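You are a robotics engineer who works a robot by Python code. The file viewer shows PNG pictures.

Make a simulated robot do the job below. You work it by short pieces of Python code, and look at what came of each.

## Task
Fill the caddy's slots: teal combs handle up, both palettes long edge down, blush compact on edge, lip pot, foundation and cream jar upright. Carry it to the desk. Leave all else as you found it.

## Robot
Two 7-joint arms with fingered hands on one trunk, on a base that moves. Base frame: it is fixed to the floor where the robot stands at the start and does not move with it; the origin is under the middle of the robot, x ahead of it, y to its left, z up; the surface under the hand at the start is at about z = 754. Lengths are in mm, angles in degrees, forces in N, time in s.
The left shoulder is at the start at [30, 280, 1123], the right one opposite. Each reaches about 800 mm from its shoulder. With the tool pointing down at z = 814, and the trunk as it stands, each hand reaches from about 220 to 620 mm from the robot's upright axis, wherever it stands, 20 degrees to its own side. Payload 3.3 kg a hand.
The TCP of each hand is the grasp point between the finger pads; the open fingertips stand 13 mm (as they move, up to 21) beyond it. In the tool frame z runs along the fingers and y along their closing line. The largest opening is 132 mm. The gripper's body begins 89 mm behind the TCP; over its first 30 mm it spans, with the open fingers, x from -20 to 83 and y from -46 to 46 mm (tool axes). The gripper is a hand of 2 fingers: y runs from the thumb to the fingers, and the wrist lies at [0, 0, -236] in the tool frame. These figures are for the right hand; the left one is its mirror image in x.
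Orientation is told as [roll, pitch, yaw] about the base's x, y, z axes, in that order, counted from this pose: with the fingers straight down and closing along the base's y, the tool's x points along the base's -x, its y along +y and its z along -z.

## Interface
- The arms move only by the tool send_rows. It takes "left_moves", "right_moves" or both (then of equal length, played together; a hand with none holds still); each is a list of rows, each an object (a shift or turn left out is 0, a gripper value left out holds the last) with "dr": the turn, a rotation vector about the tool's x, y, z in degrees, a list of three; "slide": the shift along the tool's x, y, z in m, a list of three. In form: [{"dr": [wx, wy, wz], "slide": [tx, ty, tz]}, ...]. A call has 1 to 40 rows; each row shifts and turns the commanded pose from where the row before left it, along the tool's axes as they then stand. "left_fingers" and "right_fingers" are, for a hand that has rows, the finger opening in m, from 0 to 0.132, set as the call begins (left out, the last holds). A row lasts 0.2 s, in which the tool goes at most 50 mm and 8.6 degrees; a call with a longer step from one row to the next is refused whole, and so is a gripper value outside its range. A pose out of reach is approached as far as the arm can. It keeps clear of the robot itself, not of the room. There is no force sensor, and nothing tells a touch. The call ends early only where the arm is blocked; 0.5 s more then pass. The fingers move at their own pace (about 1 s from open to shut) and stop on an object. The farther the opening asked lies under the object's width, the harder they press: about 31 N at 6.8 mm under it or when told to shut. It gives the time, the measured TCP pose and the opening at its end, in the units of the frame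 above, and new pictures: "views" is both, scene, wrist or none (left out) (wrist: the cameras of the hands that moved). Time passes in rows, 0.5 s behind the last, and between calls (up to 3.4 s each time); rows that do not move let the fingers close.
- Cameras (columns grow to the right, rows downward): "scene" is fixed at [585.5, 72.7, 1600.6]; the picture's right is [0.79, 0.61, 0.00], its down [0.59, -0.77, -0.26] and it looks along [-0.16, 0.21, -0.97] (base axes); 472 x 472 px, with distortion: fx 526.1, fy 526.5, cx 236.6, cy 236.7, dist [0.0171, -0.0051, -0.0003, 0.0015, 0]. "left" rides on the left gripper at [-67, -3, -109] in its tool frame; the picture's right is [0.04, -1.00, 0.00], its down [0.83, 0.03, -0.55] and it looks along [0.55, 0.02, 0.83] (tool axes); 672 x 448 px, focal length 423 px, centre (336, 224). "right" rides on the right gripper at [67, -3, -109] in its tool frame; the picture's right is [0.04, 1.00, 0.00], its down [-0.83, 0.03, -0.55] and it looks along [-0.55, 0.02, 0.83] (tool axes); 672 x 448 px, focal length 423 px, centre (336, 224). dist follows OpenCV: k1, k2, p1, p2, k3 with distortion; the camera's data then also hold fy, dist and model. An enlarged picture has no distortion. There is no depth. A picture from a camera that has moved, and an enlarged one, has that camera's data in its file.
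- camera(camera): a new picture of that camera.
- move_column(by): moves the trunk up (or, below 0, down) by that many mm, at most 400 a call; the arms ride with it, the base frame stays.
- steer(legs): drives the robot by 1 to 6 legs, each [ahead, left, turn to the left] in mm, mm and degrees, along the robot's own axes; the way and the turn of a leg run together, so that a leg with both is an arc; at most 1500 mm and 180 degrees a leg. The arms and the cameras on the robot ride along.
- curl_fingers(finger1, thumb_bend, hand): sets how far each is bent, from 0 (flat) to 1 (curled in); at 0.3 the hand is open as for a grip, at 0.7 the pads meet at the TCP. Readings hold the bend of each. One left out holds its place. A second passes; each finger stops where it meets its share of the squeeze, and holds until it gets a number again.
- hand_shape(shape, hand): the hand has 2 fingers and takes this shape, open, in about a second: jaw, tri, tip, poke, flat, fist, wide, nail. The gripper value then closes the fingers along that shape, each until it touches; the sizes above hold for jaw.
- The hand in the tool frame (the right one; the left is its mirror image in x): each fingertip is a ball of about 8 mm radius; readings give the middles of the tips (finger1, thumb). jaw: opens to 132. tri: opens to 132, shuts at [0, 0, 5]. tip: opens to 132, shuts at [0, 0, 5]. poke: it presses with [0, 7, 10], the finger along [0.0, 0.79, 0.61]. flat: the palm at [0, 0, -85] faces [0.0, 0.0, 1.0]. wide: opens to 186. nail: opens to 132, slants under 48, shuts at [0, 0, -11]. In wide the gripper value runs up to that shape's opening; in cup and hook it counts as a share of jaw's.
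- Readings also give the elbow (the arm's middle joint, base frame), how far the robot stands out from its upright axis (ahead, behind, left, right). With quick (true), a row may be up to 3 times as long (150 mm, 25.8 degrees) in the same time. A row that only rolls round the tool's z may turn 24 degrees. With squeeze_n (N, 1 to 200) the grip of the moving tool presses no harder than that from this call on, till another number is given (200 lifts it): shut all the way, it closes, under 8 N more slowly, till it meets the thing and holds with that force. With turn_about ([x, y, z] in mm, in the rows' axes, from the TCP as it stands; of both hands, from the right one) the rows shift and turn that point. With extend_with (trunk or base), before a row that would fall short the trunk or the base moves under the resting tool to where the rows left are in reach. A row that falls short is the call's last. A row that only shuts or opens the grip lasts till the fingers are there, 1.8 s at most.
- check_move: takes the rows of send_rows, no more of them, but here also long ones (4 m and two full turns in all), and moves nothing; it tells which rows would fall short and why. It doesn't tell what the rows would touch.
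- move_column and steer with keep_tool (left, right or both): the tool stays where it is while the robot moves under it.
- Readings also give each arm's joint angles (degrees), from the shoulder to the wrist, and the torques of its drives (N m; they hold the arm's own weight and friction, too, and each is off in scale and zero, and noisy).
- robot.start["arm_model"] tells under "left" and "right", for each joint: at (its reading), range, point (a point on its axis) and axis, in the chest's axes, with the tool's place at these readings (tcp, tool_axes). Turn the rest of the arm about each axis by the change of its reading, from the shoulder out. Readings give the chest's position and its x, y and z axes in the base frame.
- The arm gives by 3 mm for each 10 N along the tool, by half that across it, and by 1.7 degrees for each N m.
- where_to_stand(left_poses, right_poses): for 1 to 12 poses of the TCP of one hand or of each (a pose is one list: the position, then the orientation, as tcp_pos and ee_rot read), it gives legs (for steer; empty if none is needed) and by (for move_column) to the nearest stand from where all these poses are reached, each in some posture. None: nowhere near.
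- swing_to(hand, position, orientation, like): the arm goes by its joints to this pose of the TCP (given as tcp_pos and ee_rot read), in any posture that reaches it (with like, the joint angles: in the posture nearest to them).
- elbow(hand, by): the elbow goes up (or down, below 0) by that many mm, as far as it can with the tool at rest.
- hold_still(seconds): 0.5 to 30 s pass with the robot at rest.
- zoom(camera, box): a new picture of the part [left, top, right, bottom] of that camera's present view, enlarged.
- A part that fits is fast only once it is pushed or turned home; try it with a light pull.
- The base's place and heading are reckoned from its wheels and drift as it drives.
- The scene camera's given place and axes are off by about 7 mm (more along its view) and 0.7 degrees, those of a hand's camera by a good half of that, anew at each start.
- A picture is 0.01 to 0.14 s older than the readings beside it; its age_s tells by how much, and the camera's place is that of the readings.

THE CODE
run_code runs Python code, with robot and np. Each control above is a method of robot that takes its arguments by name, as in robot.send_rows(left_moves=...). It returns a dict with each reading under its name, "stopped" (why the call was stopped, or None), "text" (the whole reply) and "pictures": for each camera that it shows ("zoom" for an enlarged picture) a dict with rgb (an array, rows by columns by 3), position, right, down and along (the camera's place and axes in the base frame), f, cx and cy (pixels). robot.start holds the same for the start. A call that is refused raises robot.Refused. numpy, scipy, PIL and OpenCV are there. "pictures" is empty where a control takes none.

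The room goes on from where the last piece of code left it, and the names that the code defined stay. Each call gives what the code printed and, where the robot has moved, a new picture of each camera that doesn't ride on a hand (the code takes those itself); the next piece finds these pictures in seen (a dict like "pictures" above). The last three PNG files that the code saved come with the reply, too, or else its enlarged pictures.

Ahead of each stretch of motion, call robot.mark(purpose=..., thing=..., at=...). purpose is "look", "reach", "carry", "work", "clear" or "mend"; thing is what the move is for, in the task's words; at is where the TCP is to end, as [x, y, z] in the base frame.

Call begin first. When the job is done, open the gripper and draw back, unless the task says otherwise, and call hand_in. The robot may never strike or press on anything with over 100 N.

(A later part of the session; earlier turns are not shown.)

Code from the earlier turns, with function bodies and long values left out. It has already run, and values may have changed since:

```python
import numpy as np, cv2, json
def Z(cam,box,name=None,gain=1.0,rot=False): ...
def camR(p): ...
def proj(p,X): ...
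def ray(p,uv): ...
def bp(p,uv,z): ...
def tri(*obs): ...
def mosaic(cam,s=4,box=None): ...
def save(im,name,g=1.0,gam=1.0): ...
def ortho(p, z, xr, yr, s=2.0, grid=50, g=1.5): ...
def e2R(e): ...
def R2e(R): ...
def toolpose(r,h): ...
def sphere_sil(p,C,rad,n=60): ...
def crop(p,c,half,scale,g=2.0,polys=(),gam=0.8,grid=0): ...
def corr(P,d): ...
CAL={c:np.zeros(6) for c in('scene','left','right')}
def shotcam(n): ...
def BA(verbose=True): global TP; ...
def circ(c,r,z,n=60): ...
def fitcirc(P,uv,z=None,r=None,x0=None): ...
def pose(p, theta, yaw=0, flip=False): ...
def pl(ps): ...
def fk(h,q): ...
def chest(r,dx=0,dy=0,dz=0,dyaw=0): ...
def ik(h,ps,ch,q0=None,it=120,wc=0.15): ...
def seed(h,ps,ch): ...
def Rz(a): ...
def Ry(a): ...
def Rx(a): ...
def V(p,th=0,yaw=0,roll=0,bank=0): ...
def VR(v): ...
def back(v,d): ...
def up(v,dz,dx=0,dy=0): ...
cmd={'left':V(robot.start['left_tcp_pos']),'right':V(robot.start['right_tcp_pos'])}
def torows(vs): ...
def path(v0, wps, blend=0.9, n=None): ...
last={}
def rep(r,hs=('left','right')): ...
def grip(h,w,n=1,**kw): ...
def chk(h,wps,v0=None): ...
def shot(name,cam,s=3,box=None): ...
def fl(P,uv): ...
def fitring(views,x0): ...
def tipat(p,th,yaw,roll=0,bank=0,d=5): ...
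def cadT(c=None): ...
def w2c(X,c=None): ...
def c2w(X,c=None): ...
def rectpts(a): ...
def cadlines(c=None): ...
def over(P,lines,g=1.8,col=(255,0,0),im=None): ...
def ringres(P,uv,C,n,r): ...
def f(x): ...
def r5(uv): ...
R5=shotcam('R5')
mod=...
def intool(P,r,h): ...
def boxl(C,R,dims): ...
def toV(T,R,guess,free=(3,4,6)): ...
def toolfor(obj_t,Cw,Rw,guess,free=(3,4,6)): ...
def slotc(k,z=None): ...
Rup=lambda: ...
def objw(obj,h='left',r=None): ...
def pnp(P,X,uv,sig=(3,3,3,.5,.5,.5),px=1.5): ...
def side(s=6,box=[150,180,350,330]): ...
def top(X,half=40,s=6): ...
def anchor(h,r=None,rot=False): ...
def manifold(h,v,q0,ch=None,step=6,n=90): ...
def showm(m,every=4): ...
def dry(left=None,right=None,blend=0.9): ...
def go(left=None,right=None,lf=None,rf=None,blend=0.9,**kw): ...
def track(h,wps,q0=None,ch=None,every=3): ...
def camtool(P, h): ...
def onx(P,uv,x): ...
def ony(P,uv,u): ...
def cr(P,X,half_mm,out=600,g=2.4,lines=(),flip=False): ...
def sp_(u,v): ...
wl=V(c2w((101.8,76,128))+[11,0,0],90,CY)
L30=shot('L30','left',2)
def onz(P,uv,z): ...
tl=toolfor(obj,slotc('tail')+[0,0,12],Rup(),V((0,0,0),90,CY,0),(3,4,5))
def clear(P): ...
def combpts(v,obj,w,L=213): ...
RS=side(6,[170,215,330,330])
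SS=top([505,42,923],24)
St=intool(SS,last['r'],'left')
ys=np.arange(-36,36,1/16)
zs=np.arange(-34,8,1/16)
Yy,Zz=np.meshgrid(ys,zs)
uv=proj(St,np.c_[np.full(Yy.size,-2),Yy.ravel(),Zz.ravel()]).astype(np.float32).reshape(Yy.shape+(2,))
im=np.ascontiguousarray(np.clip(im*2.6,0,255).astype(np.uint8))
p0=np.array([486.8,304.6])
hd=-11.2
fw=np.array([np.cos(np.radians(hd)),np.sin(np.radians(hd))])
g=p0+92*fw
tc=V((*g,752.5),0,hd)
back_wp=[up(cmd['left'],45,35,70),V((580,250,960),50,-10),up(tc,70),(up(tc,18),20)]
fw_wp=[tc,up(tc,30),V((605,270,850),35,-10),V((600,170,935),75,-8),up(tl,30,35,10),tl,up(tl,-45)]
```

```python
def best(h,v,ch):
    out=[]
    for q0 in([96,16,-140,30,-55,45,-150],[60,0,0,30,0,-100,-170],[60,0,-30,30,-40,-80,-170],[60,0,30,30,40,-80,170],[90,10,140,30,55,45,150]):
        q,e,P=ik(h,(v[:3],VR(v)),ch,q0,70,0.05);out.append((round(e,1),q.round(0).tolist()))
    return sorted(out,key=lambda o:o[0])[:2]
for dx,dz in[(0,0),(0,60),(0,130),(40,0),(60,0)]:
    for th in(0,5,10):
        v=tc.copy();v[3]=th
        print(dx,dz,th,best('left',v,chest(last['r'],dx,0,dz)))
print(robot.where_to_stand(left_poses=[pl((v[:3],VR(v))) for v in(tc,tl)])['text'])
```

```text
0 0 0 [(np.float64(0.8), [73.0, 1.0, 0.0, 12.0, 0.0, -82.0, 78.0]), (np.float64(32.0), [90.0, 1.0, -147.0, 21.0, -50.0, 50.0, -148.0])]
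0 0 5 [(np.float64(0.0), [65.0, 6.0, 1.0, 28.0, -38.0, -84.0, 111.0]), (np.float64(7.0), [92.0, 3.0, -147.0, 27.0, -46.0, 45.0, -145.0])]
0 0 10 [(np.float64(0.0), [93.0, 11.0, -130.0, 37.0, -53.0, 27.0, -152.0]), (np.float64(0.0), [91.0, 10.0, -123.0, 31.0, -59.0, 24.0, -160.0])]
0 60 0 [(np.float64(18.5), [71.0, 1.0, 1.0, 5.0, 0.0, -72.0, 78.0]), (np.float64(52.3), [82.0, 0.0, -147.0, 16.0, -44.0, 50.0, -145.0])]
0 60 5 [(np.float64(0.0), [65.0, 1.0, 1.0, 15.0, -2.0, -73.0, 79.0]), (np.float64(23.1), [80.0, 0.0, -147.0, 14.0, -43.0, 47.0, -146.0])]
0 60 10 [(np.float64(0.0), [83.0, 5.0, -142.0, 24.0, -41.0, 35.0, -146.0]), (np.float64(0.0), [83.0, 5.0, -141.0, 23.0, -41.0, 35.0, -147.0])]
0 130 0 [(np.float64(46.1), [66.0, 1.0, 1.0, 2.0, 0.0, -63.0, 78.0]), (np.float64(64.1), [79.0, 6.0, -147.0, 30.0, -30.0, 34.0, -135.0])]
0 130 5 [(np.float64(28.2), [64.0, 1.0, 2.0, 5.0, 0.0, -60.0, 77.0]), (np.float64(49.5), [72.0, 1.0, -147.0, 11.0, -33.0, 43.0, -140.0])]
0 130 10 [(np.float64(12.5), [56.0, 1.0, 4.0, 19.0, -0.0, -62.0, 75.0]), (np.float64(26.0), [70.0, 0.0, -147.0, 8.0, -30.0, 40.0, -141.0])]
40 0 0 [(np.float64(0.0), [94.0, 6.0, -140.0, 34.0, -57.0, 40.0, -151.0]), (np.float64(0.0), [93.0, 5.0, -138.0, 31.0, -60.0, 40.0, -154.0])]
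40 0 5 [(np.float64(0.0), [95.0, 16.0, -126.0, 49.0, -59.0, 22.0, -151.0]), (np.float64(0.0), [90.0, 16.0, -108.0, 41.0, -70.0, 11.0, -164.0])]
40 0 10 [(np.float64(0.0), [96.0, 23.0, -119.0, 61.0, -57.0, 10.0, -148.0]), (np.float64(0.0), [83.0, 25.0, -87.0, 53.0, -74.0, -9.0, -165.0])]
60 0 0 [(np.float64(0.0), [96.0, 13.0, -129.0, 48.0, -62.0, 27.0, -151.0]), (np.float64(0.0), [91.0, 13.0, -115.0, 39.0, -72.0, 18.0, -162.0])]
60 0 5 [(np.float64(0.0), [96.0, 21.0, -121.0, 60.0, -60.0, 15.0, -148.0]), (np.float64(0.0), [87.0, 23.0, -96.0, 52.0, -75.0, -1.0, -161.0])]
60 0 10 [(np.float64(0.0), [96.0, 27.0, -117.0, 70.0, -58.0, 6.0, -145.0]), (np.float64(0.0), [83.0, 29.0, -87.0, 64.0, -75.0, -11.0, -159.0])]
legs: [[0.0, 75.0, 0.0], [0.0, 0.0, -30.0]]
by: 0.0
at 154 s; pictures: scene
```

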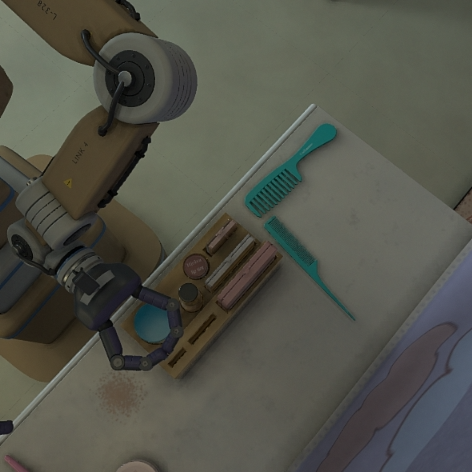

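```python
ch=chest(last['r'],45,0,0)
for nm,v in(('tail',up(tl,-45)),('tail hover',tl),('wide',wl)):
    print(nm)
    q,e,P=ik('left',(v[:3],VR(v)),ch,[90,2,-122,105,-26,-103,-121])
    showm([x for x in manifold('left',v,q,ch) if x[2].min()>-4],4)
sv=cmd['left'].copy();cmd['left']=up(sv,0,45)
back_wp=[V((590,110,965),85,-7),V((590,240,950),50,-10),up(tc,70),(up(tc,18),20)]
q=track('left',back_wp+fw_wp,last['r']['left_joint angles'],ch,every=3)
cmd['left']=sv
```

```text
tail
   [  67.    1. -106.   99.  -70. -118.  -97.] [334. 257. 990.] margin -3 j6 
   [  74.    0. -116.  102.  -52. -114. -105.] [ 347.  254. 1019.] margin 1 j6 
   [  80.   -2. -126.  104.  -33. -112. -114.] [ 355.  246. 1046.] margin 3 j6 
   [  86.   -5. -135.  105.  -14. -111. -123.] [ 358.  232. 1068.] margin 4 j6 
   [  90.   -9. -144.  105.    6. -111. -132.] [ 358.  214. 1085.] margin 3 j3 
tail hover
   [  67.    5.  -96.  108.  -70. -119. -108.] [336. 275. 993.] margin -4 j6 
   [  75.    5. -107.  110.  -52. -115. -114.] [ 351.  275. 1027.] margin -0 j6 
   [  83.    3. -117.  111.  -34. -113. -121.] [ 360.  267. 1059.] margin 2 j6 
   [  89.   -0. -127.  112.  -15. -112. -129.] [ 364.  253. 1088.] margin 3 j6 
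   [  95.   -5. -137.  112.    5. -112. -137.] [ 364.  233. 1112.] margin 3 j6 
   [  99.  -11. -147.  112.   24. -112. -144.] [ 359.  206. 1129.] margin 0 j3 
wide
   [  69.   10. -106.  106.  -74. -118.  -92.] [ 339.  302. 1000.] margin -3 j6 
   [  77.    8. -118.  108.  -56. -114.  -99.] [ 352.  295. 1033.] margin 1 j6 
   [  84.    5. -128.  110.  -37. -112. -106.] [ 361.  283. 1062.] margin 3 j6 
   [  90.    1. -138.  111.  -18. -110. -114.] [ 365.  265. 1087.] margin 5 j6 
   [  94.   -4. -148.  111.    1. -110. -122.] [ 365.  242. 1106.] margin -1 j3 
0 [559.  42. 922.  90.  -4.  -0.   0.] [  90.    1. -124.  104.  -27. -103. -120.] 0.0 [ 365.  259. 1092.]
3 [586. 109. 959.  84.  -7.  -0.   0.] [ 103.   16. -125.  116.  -30.  -88. -117.] 0.0 [ 360.  335. 1159.]
6 [590. 195. 955.  62.  -9.   0.   0.] [ 108.   40. -110.  122.  -47.  -53. -122.] 0.0 [ 311.  443. 1177.]
9 [587. 250. 922.  39. -10.   0.   0.] [ 113.   42. -109.  107.  -57.  -19. -128.] 0.0 [ 297.  455. 1196.]
12 [581. 272. 864.  16. -11.   0.   0.] [ 110.   30. -114.   79.  -65.    7. -140.] 0.0 [ 333.  400. 1190.]
15 [577. 287. 805.   0. -11.   0.   0.] [ 100.    9. -130.   39.  -69.   34. -157.] 0.0 [ 366.  304. 1143.]
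18 [579. 286. 779.   2. -11.   0.   0.] [  97.   13. -126.   44.  -65.   27. -155.] 0.0 [ 365.  319. 1131.]
21 [596. 275. 828.  24. -10.   0.   0.] [ 102.   35. -111.   84.  -57.   -6. -141.] 0.0 [ 327.  423. 1157.]
24 [604. 241. 875.  47.  -9.   0.   0.] [ 101.   43. -110.  108.  -44.  -35. -136.] 0.0 [ 304.  459. 1149.]
27 [600. 183. 923.  69.  -8.  -0.   0.] [  98.   40. -120.  119.   -4.  -66. -155.] 0.0 [ 315.  445. 1132.]
30 [563.  84. 947.  86.  -5.  -0.   0.] [ 106.    3. -144.  116.   21.  -98. -146.] 0.0 [ 365.  277. 1166.]
33 [514.  42. 889.  90.  -4.  -0.   0.] [  93.  -11. -147.  107.   15. -111. -137.] 0.0 [ 358.  207. 1099.]
at 154 s; pictures: none, as the robot has not moved
```

```python
g=p0+90*fw;tc=V((*g,752.5),0,hd)
robot.mark(purpose='mend',thing='tail comb',at=tc[:3].tolist())
r=robot.steer(legs=[[36,0,0]]);last['r']=r;print(r['text'])
for h in('left','right'): anchor(h)
R8=shot('R8','right',3);L33=shot('L33','left',2)
save(over(R8,cadlines())[::-1,::-1][100:1100,400:1600],'z1.png');save(over(L33,cadlines())[500:,:],'z2.png')
```

```text
time_s: 157.1
left_tcp_pos: [552.4, 41.8, 923.3]
left_ee_rot: [-23.7, -89.7, 19.2]
left_gripper_width: 0.0
left_shape: nail
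left_bend: [0.76, 0.87]
left_fingertips: [[0.8, 3.1, -11.2], [-0.3, -8.0, -12.2]]
left_joint angles: [89.6, 1.6, -122.7, 105.4, -26.6, -103.5, -121.4]
left_joint torques: [11.53, -0.76, 5.99, 0.34, 0.3, -0.51, -0.05]
left_elbow: [357.7, 264.2, 1091.8]
right_tcp_pos: [480.9, -169.3, 889.1]
right_ee_rot: [-0.1, -35.2, 77.9]
right_gripper_width: 78.2
right_shape: jaw
right_bend: [0.46, 0.47]
right_fingertips: [[-0.1, 47.3, 4.8], [-0.1, -48.0, 4.1]]
right_joint angles: [113.4, 45.5, -117.0, 104.8, -39.6, 20.2, -11.0]
right_joint torques: [11.8, -1.58, 3.99, -0.53, 0.7, 0.0, 0.05]
right_elbow: [280.5, -469.5, 1187.7]
trunk travel left (down, up): [-405.0, 356.0]
robot x, y, heading: [39.8, -1.8, -0.1]
stands out: [514.0, 297.0, 343.0, 545.0]
chest position: [52.1, -1.1, 1121.8]
chest axes: [[0.9985, 0.0001, -0.0544], [0.0, 1.0, 0.0012], [0.0544, -0.0012, 0.9985]]
at 157 s; pictures: scene, z1.png, z2.png
```

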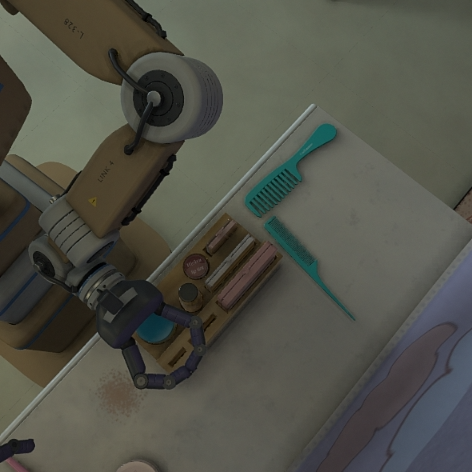

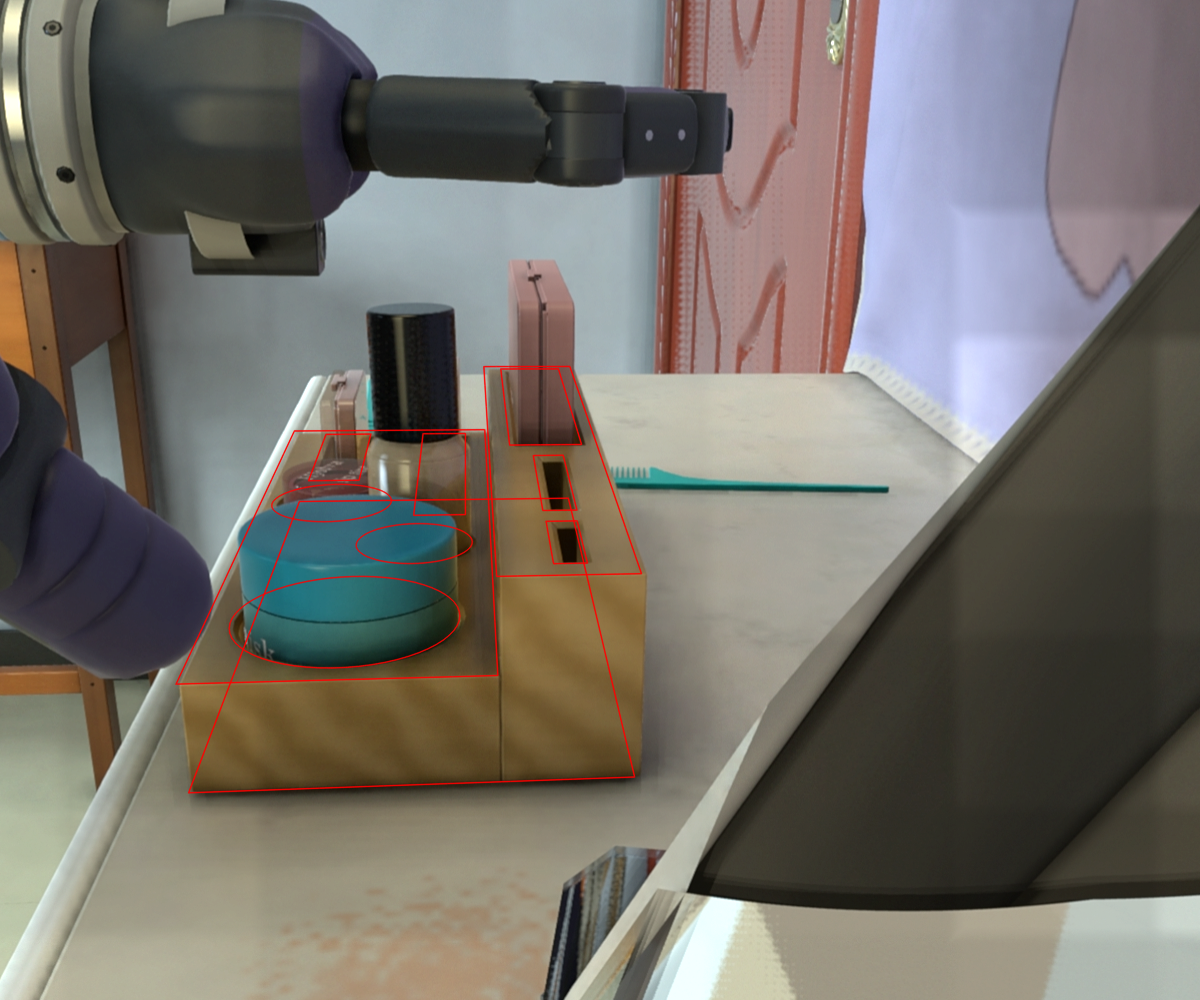

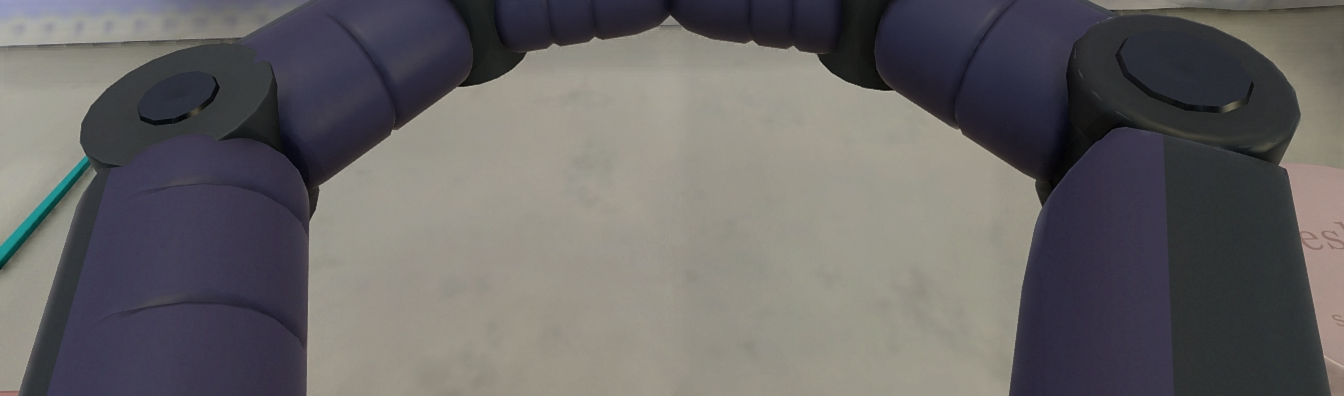

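```python
r=robot.camera(camera='right');save(cv2.resize(r['pictures']['right']['rgb'],None,fx=2,fy=2,interpolation=cv2.INTER_CUBIC)[::-1,::-1],'z1.png',1.6)
save(cv2.resize(R5['rgb'],(1344,896),interpolation=cv2.INTER_AREA)[::-1,::-1],'z2.png',1.6)
print(r['pictures']['right']['position'])
```

```text
[ 458.  -285.6  940.7]
at 157 s; pictures: z1.png, z2.png
```

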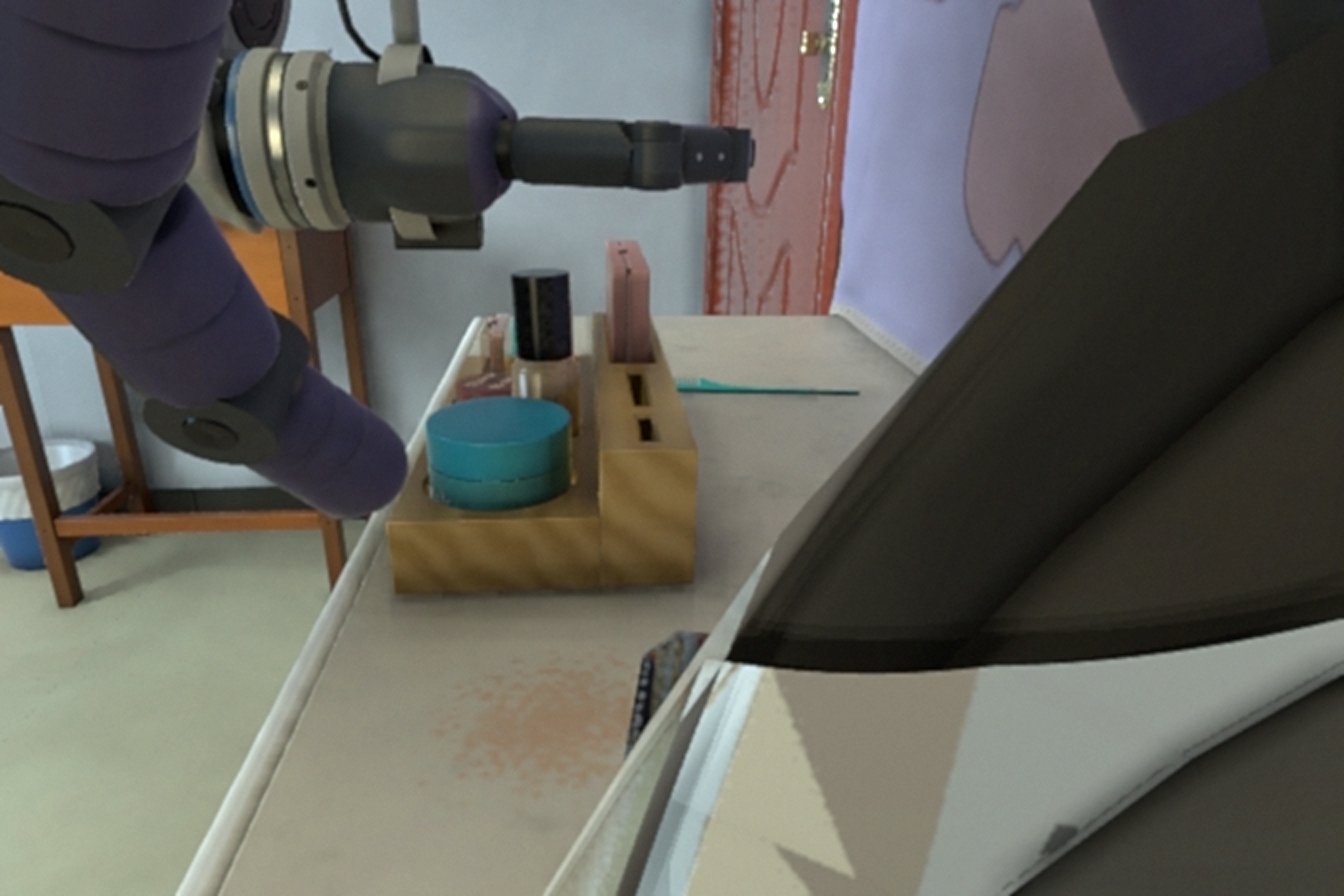

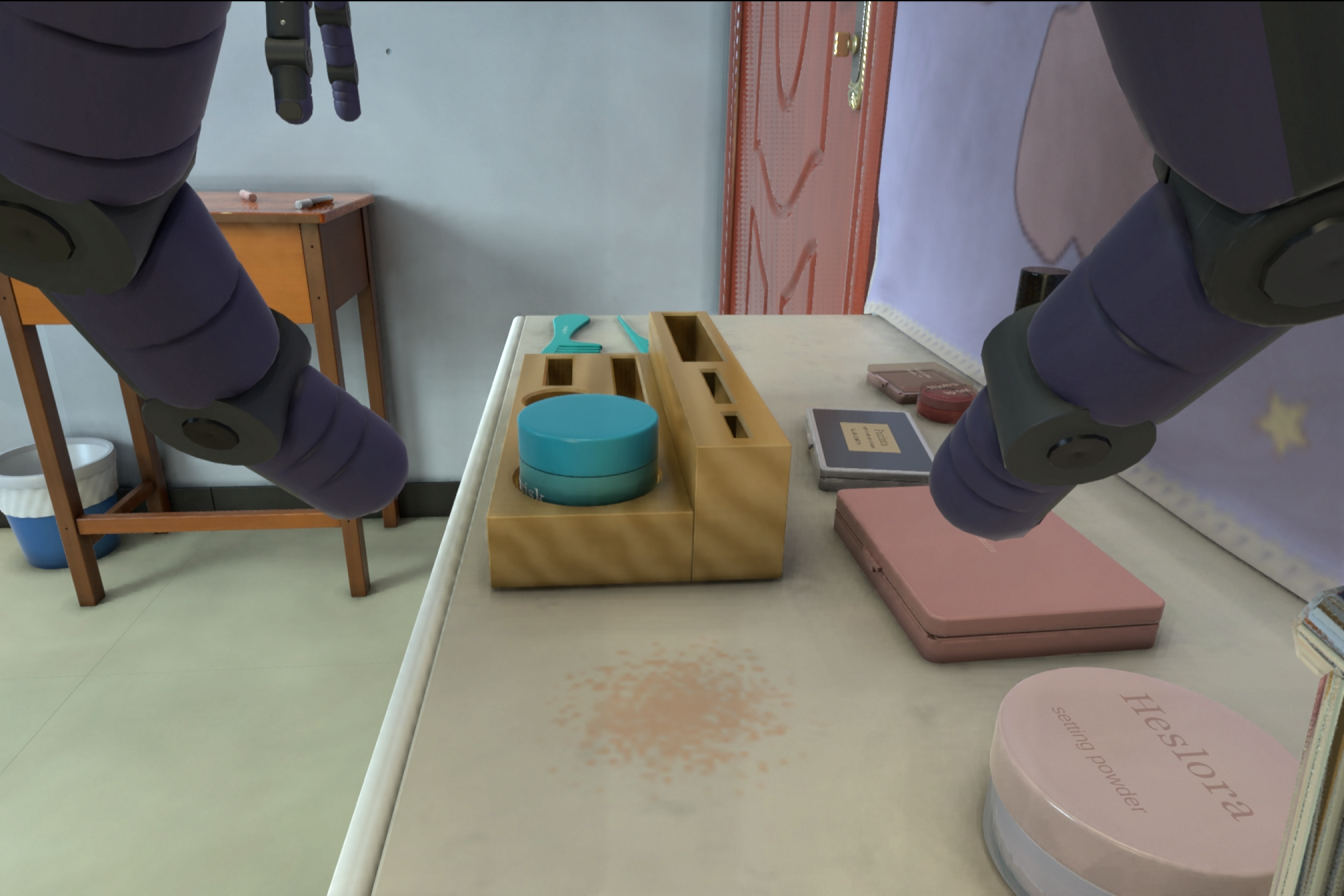

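```python
R8b=mosaic('right',2)
a=cmd['right'].copy()
t=up(a,0,-38.7,-0.4)
robot.mark(purpose='clear',thing='mirror',at=t[:3].tolist())
go(right=[(t,12)],blend=0.5)
R9=shot('R9','right',3)
A_=R5['rgb'][::-1,::-1][700:,1500:];B_=R9['rgb'][::-1,::-1][700:,1500:]
save(np.hstack([A_,B_]),'z1.png',1.6)
save(R9['rgb'][::-1,::-1][100:1100,500:1500],'z2.png',1.6)
```

```text
rows 5
right t 158.5 tcp [ 442.  -170.1  888.9] err [-0.2 -0.4 -0.2] rot err [ 0.16 -0.2  -0.22] w 78.2 q [114.3, 50.5, -116.1, 115.4, -40.7, 15.0, -7.9] elb [264.0, -489.1, 1185.7]
at 159 s; pictures: scene, z1.png, z2.png
```

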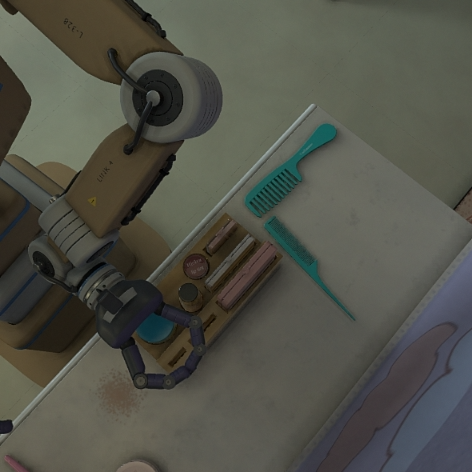

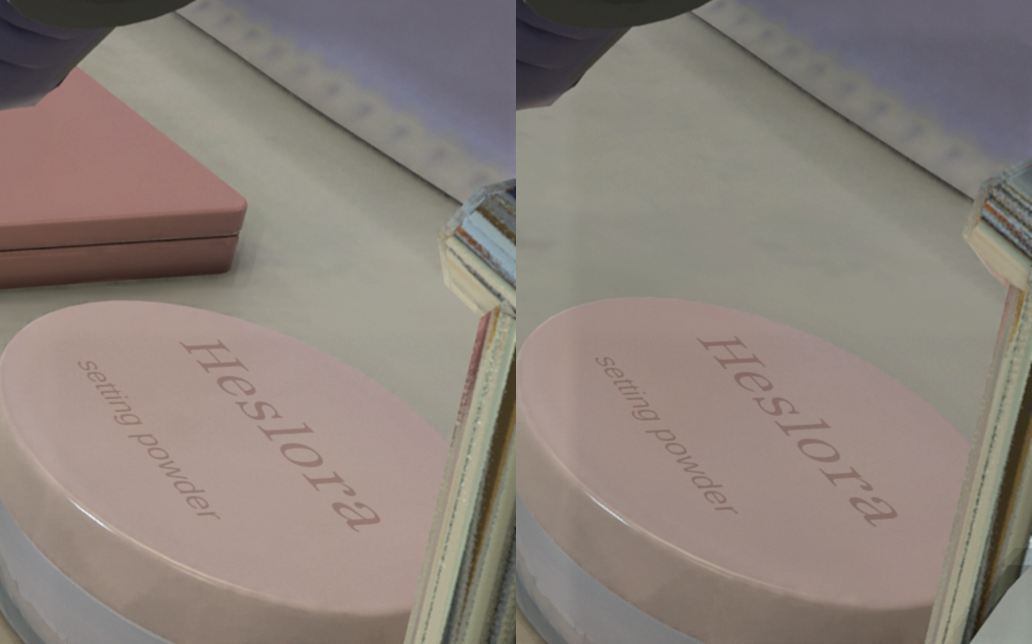

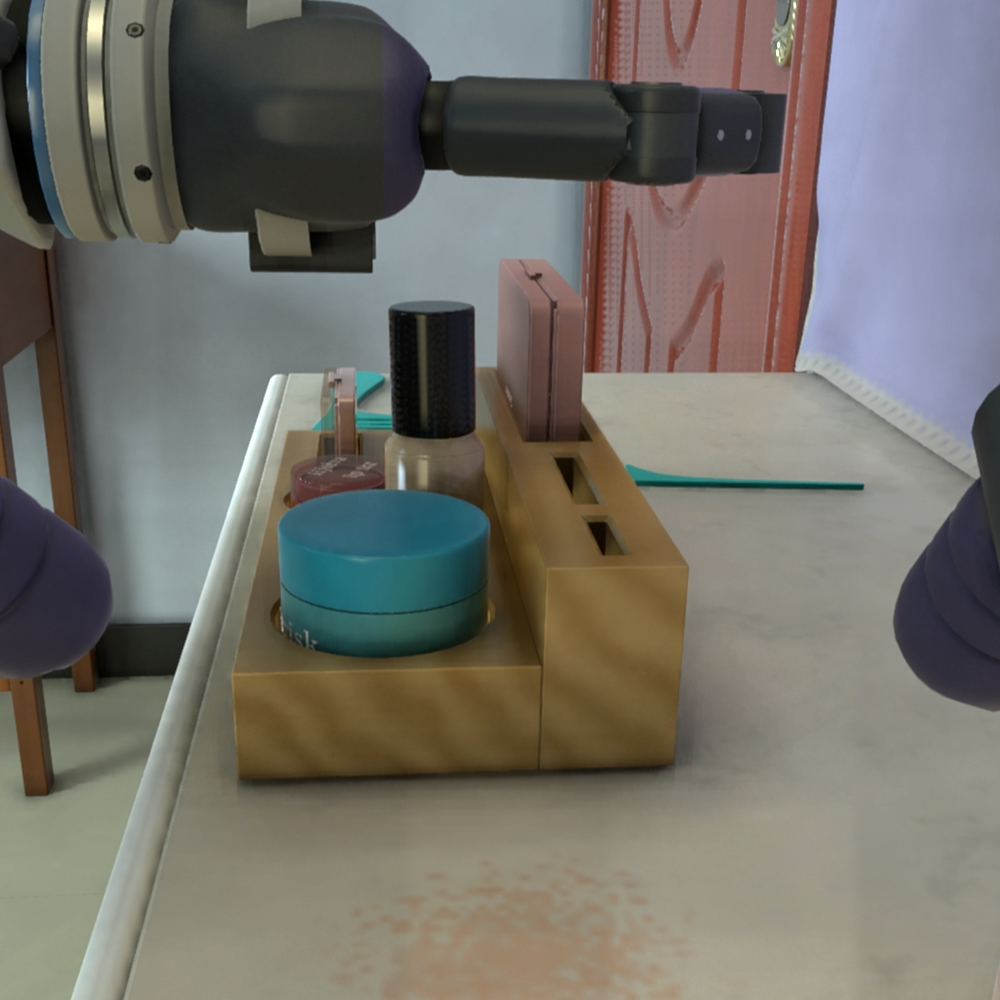

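```python
R8c=corr(R8b,CAL['right']);R5c=shotcam('R5')
print('knob',tri((R8c,fl(R8c,(640,665))),(R5c,fl(R5c,(1942,955)))))
pts={'A':(233,673),'Abot':(240,779),'B':(541,666),'C':(547,568),'D':(689,566),'F':(478,367),'E':(286,432),'t4':(630,556)}
RF,d,e=pnp(R9,c2w([mod[k] for k in pts]),fl(R9,np.array(list(pts.values()))+[500,100]));print(d,e)
back_wp=[V((590,110,965),85,-7),V((590,240,950),50,-10),up(tc,70),(up(tc,16),20)]
fw_wp=[tc,up(tc,30),V((605,270,850),35,-10),V((600,170,935),75,-8),up(tl,30,35,10),tl,up(tl,-45)]
print(dry(left=back_wp+fw_wp))
```

```text
knob (array([ 464.79967471, -245.50470743,  907.91750004]), [np.float64(0.8225736916790986), np.float64(0.8225736916790946)])
[-0.14 -1.04 -2.05 -0.27  0.26 -0.03] [ 0.2  0.2  0.6 -0.8 -2.2  0.4  0.2 -0.2  2.1 -0.1  3.2 -0.5 -1.8  1.5
 -1.7  0.1]
True
at 159 s; pictures: scene
```

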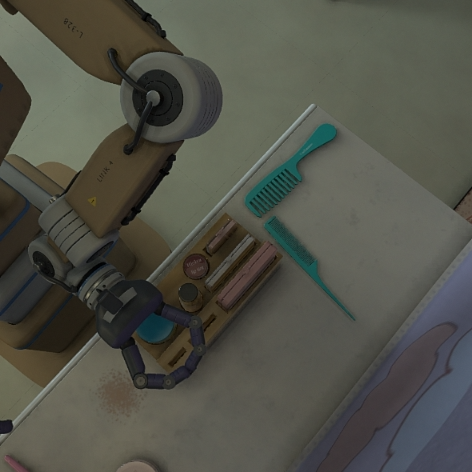

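```python
robot.mark(purpose='mend',thing='tail comb',at=tc[:3].tolist())
r=go(left=back_wp,lf=38);print(r['left_fingertips'])
L34=shot('L34','left',2)
TO=[np.c_[np.array([(694,255),(610,269.5),(486.5,291),(484,297),(488,318.5),(590,298.5),(602,280.5),(615,274),(694,255)]),np.full(9,758)]]
T,R=toolpose(r,'left');tips=[T+R@np.array(f) for f in r['left_fingertips']]
save(over(L34,TO+cadlines()+[circ(t,8,758) for t in tips]),'z1.png');tq0=np.array(r['left_joint torques'])
RS=side(6,[200,215,312,330]);save(over(RS,[])[::-1,::-1],'z2.png')
```

```text
rows 18
left t 163.2 tcp [573.6 286.1 767.8] err [-1.5 -1.  -0.7] rot err [-0.16  0.23  0.1 ] w 36.5 q [96.7, 8.5, -133.4, 38.5, -63.0, 35.1, -154.0] elb [359.8, 303.7, 1124.0]
[[-0.1, 26.8, -11.5], [-0.2, -28.3, -11.0]]
at 163 s; pictures: scene, z1.png, z2.png
```

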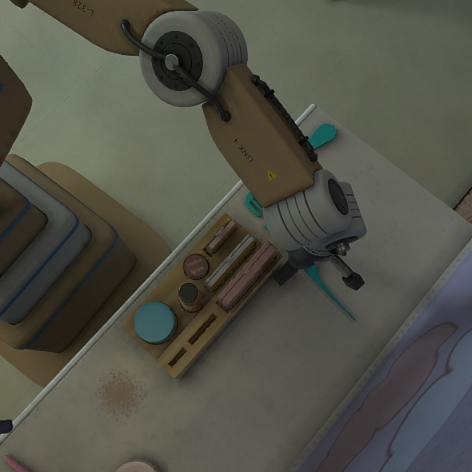

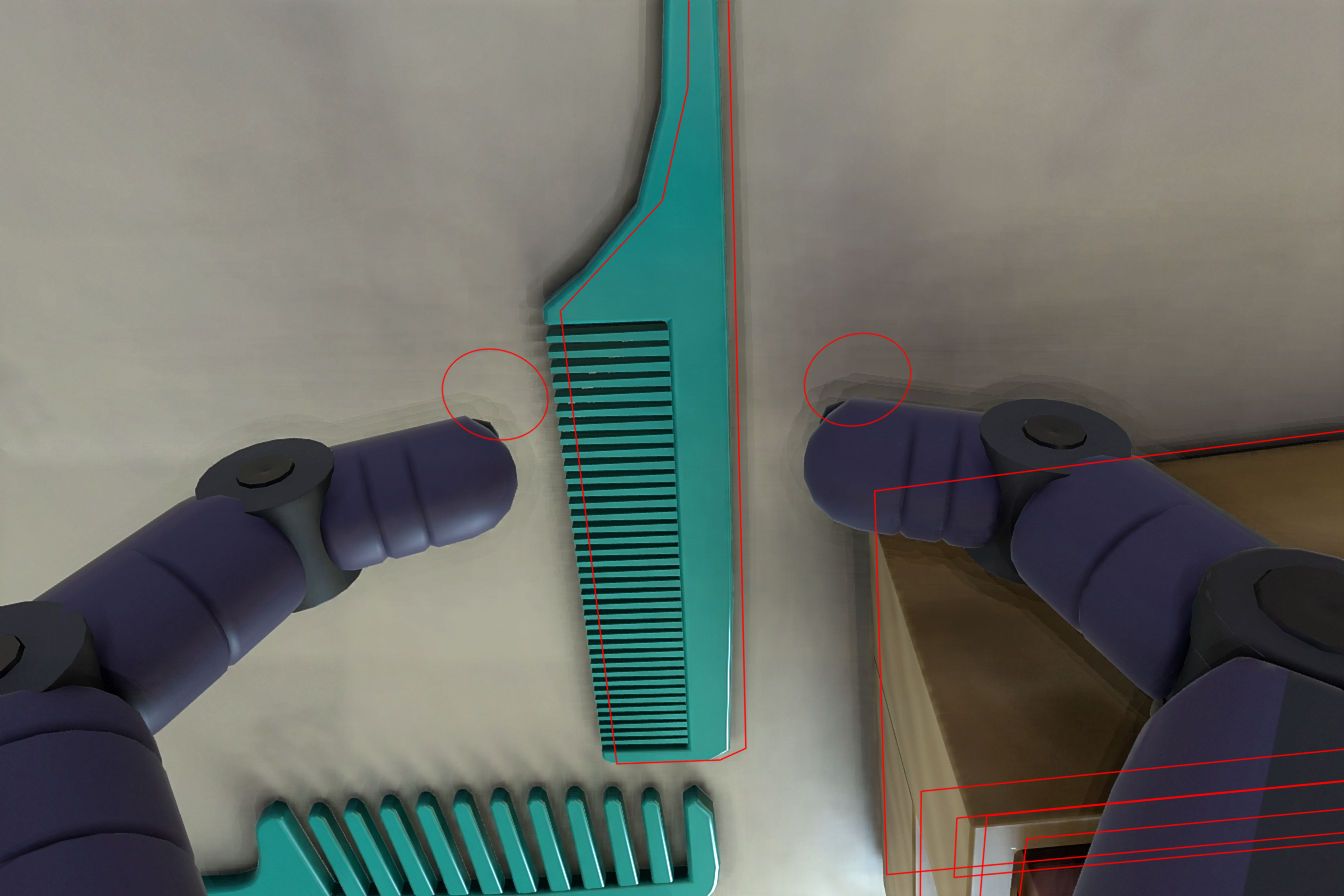

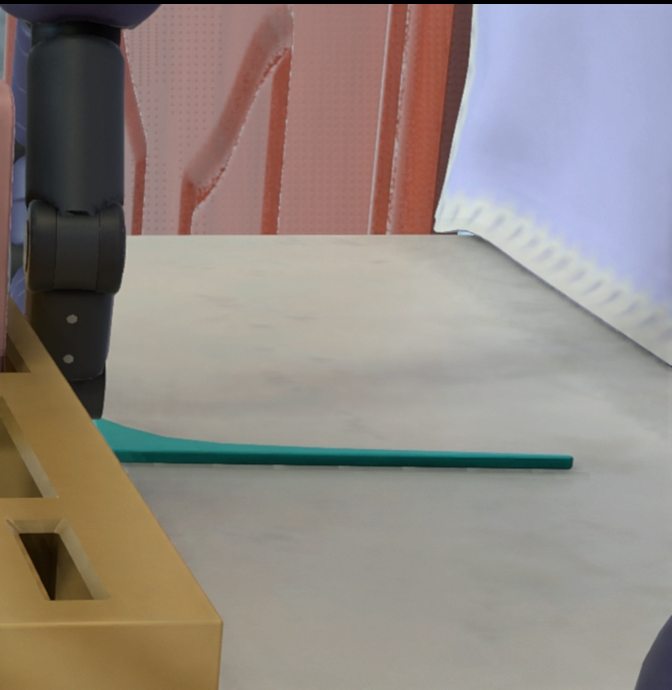

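```python
L=mosaic('left',2,None)
save(over(L,[]),'L_now.png')
S=top(np.array([590,285,756.]),60,6)
save(over(S,[]),'S_now.png')
```

```text
at 163 s; pictures: L_now.png, S_now.png
```

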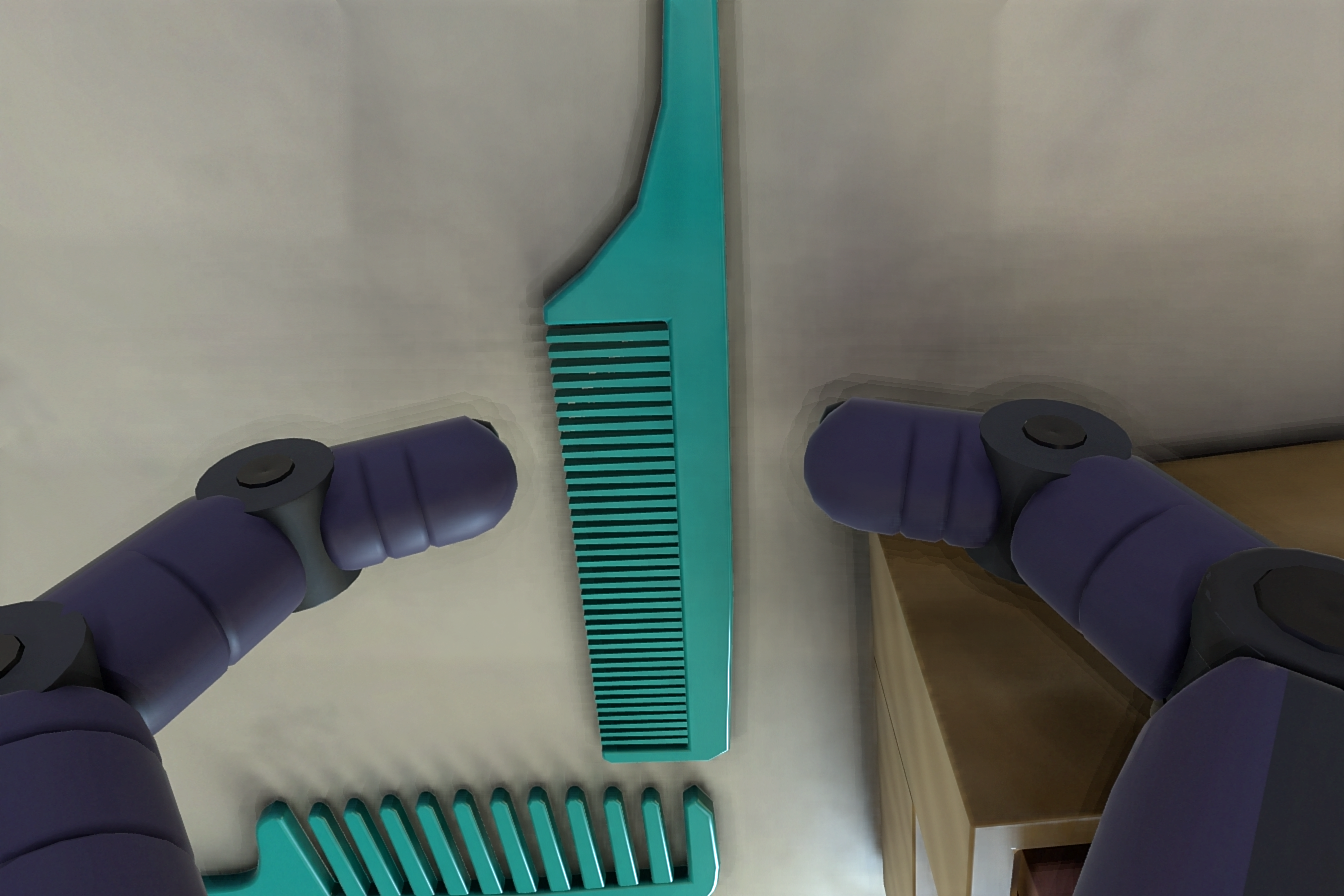

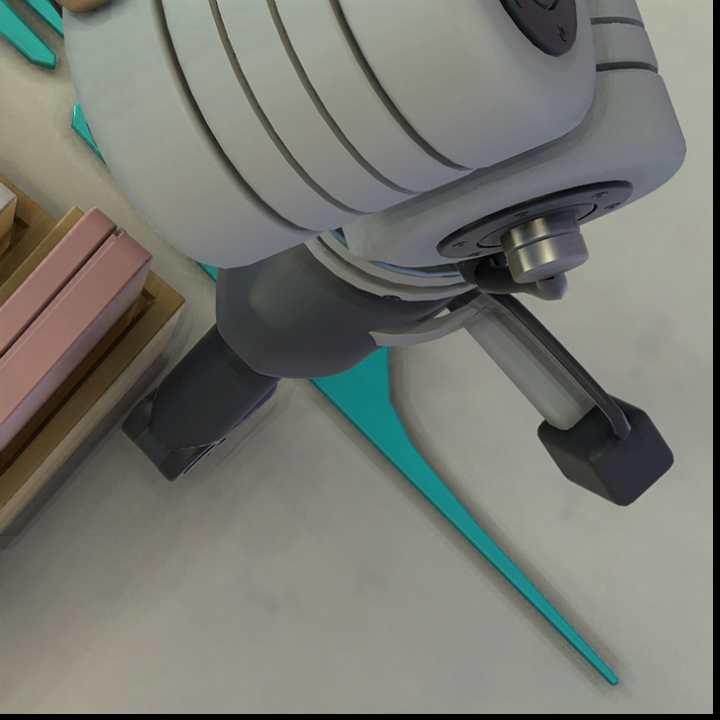

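```python
Lt=camtool(L,'left')
uv=np.array([[546,322],[604,758],[722,200],[728,322],[732,560],[728,750],[665,760],[565,460],[730,460]],float)
for z in (8.5,10.5):
    print(z);print(onz(Lt,uv,z).round(1))
ft=np.array(last['r']['left_fingertips'])
print(proj(Lt,ft))
# nails
print(onz(Lt,np.array([[492,432],[826,415]],float),-3).round(1))
print(tc,tl,wl);print(fw_wp)
print(tq0)
```

```text
8.5
[[-14.2  16.3   8.5]
 [ 84.9  16.5   8.5]
 [-30.7  -9.2   8.5]
 [-13.   -9.9   8.5]
 [ 31.9 -10.3   8.5]
 [ 83.4  -9.3   8.5]
 [ 86.1   3.9   8.5]
 [  9.9  16.2   8.5]
 [ 11.  -10.1   8.5]]
10.5
[[-13.2  16.6  10.5]
 [ 87.6  16.9  10.5]
 [-30.1  -9.3  10.5]
 [-12.1 -10.   10.5]
 [ 33.7 -10.4  10.5]
 [ 86.1  -9.4  10.5]
 [ 88.8   4.   10.5]
 [ 11.2  16.6  10.5]
 [ 12.3 -10.2  10.5]]
[[461.92104321 485.44792733]
 [875.9621213  468.10304615]]
[[ -3.   23.8  -3. ]
 [ -3.8 -22.7  -3. ]]
[575.08596398 287.11890839 752.5          0.         -11.2
   0.           0.        ] [ 5.13622023e+02  4.23013051e+01  9.21991813e+02  9.00000000e+01
 -4.49855930e+00 -1.95837066e-02  0.00000000e+00] [524.70715203  91.75109237 882.68802507  90.          -4.4985593
   0.           0.        ]
[array([575.08596398, 287.11890839, 752.5       ,   0.        ,
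       -11.2       ,   0.        ,   0.        ]), array([575.08596398, 287.11890839, 782.5       ,   0.        ,
       -11.2       ,   0.        ,   0.        ]), array([605., 270., 850.,  35., -10.,   0.,   0.]), array([600., 170., 935.,  75.,  -8.,   0.,   0.]), array([ 5.48622023e+02,  5.23013051e+01,  9.51991813e+02,  9.00000000e+01,
       -4.49855930e+00, -1.95837066e-02,  0.00000000e+00]), array([ 5.13622023e+02,  4.23013051e+01,  9.21991813e+02,  9.00000000e+01,
       -4.49855930e+00, -1.95837066e-02,  0.00000000e+00]), array([ 5.13622023e+02,  4.23013051e+01,  8.76991813e+02,  9.00000000e+01,
       -4.49855930e+00, -1.95837066e-02,  0.00000000e+00])]
[15.76  0.27  3.01 -2.58 -0.1   0.2  -0.06]
at 163 s; pictures: none, as the robot has not moved
```

```python
robot.mark(purpose='mend',thing='tail comb',at=[575.8,290.5,751])
g1=V((575.8,290.5,758),0,-11.2);g2=V((575.8,290.5,750.5),0,-11.2)
r=go(left=[(g1,10),(g2,4)])
print(np.array(r['left_joint torques'])-tq0)
L=mosaic('left',2,None)
save(over(L,[]),'L_now.png')
```

```text
rows 5
left t 164.4 tcp [575.3 290.1 751.1] err [-0.5 -0.4  0.6] rot err [-0.16  0.23  0.1 ] w 37.3 q [94.1, 7.6, -135.5, 35.3, -60.5, 36.6, -153.9] elb [358.6, 298.2, 1109.8]
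[-2.65 -0.69 -0.36  0.04  0.33 -0.07  0.  ]
at 164 s; pictures: scene, L_now.png
```

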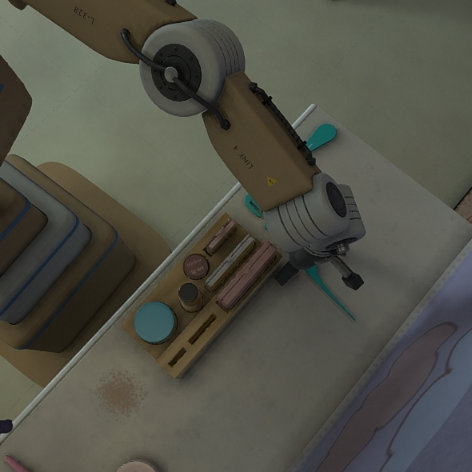

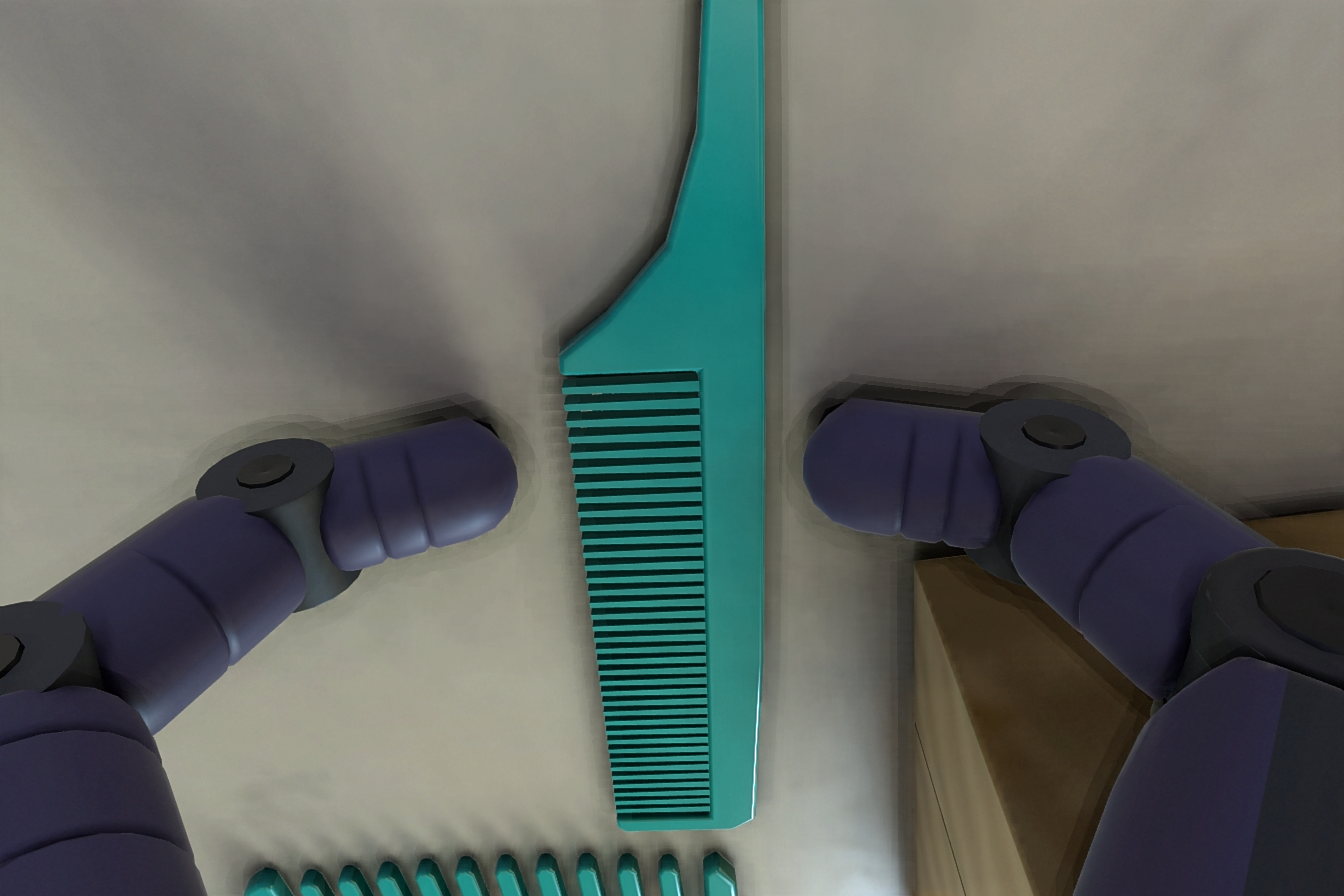

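```python
r=grip('left',0,n=4,squeeze_n=20)
print(np.array(r['left_joint torques'])-tq0)
L=mosaic('left',2,None)
save(over(L,[]),'L_now.png')
Lz=mosaic('left',6,[230,170,430,290])
save(over(Lz,[]),'L_z.png')
```

```text
left t 165.7 tcp [576.  290.8 750.2] err [ 0.2  0.3 -0.3] rot err [-0.06  0.22  0.2 ] w 21.1 q [94.1, 7.5, -135.6, 35.2, -60.5, 36.6, -153.9] elb [358.6, 298.2, 1109.8]
[[1.1, 14.9, -10.6], [0.3, -24.8, -12.1]] [0.71, 0.48]
[-2.11 -1.11  0.04  0.87  0.24  0.32 -0.03]
at 166 s; pictures: scene, L_now.png, L_z.png
```

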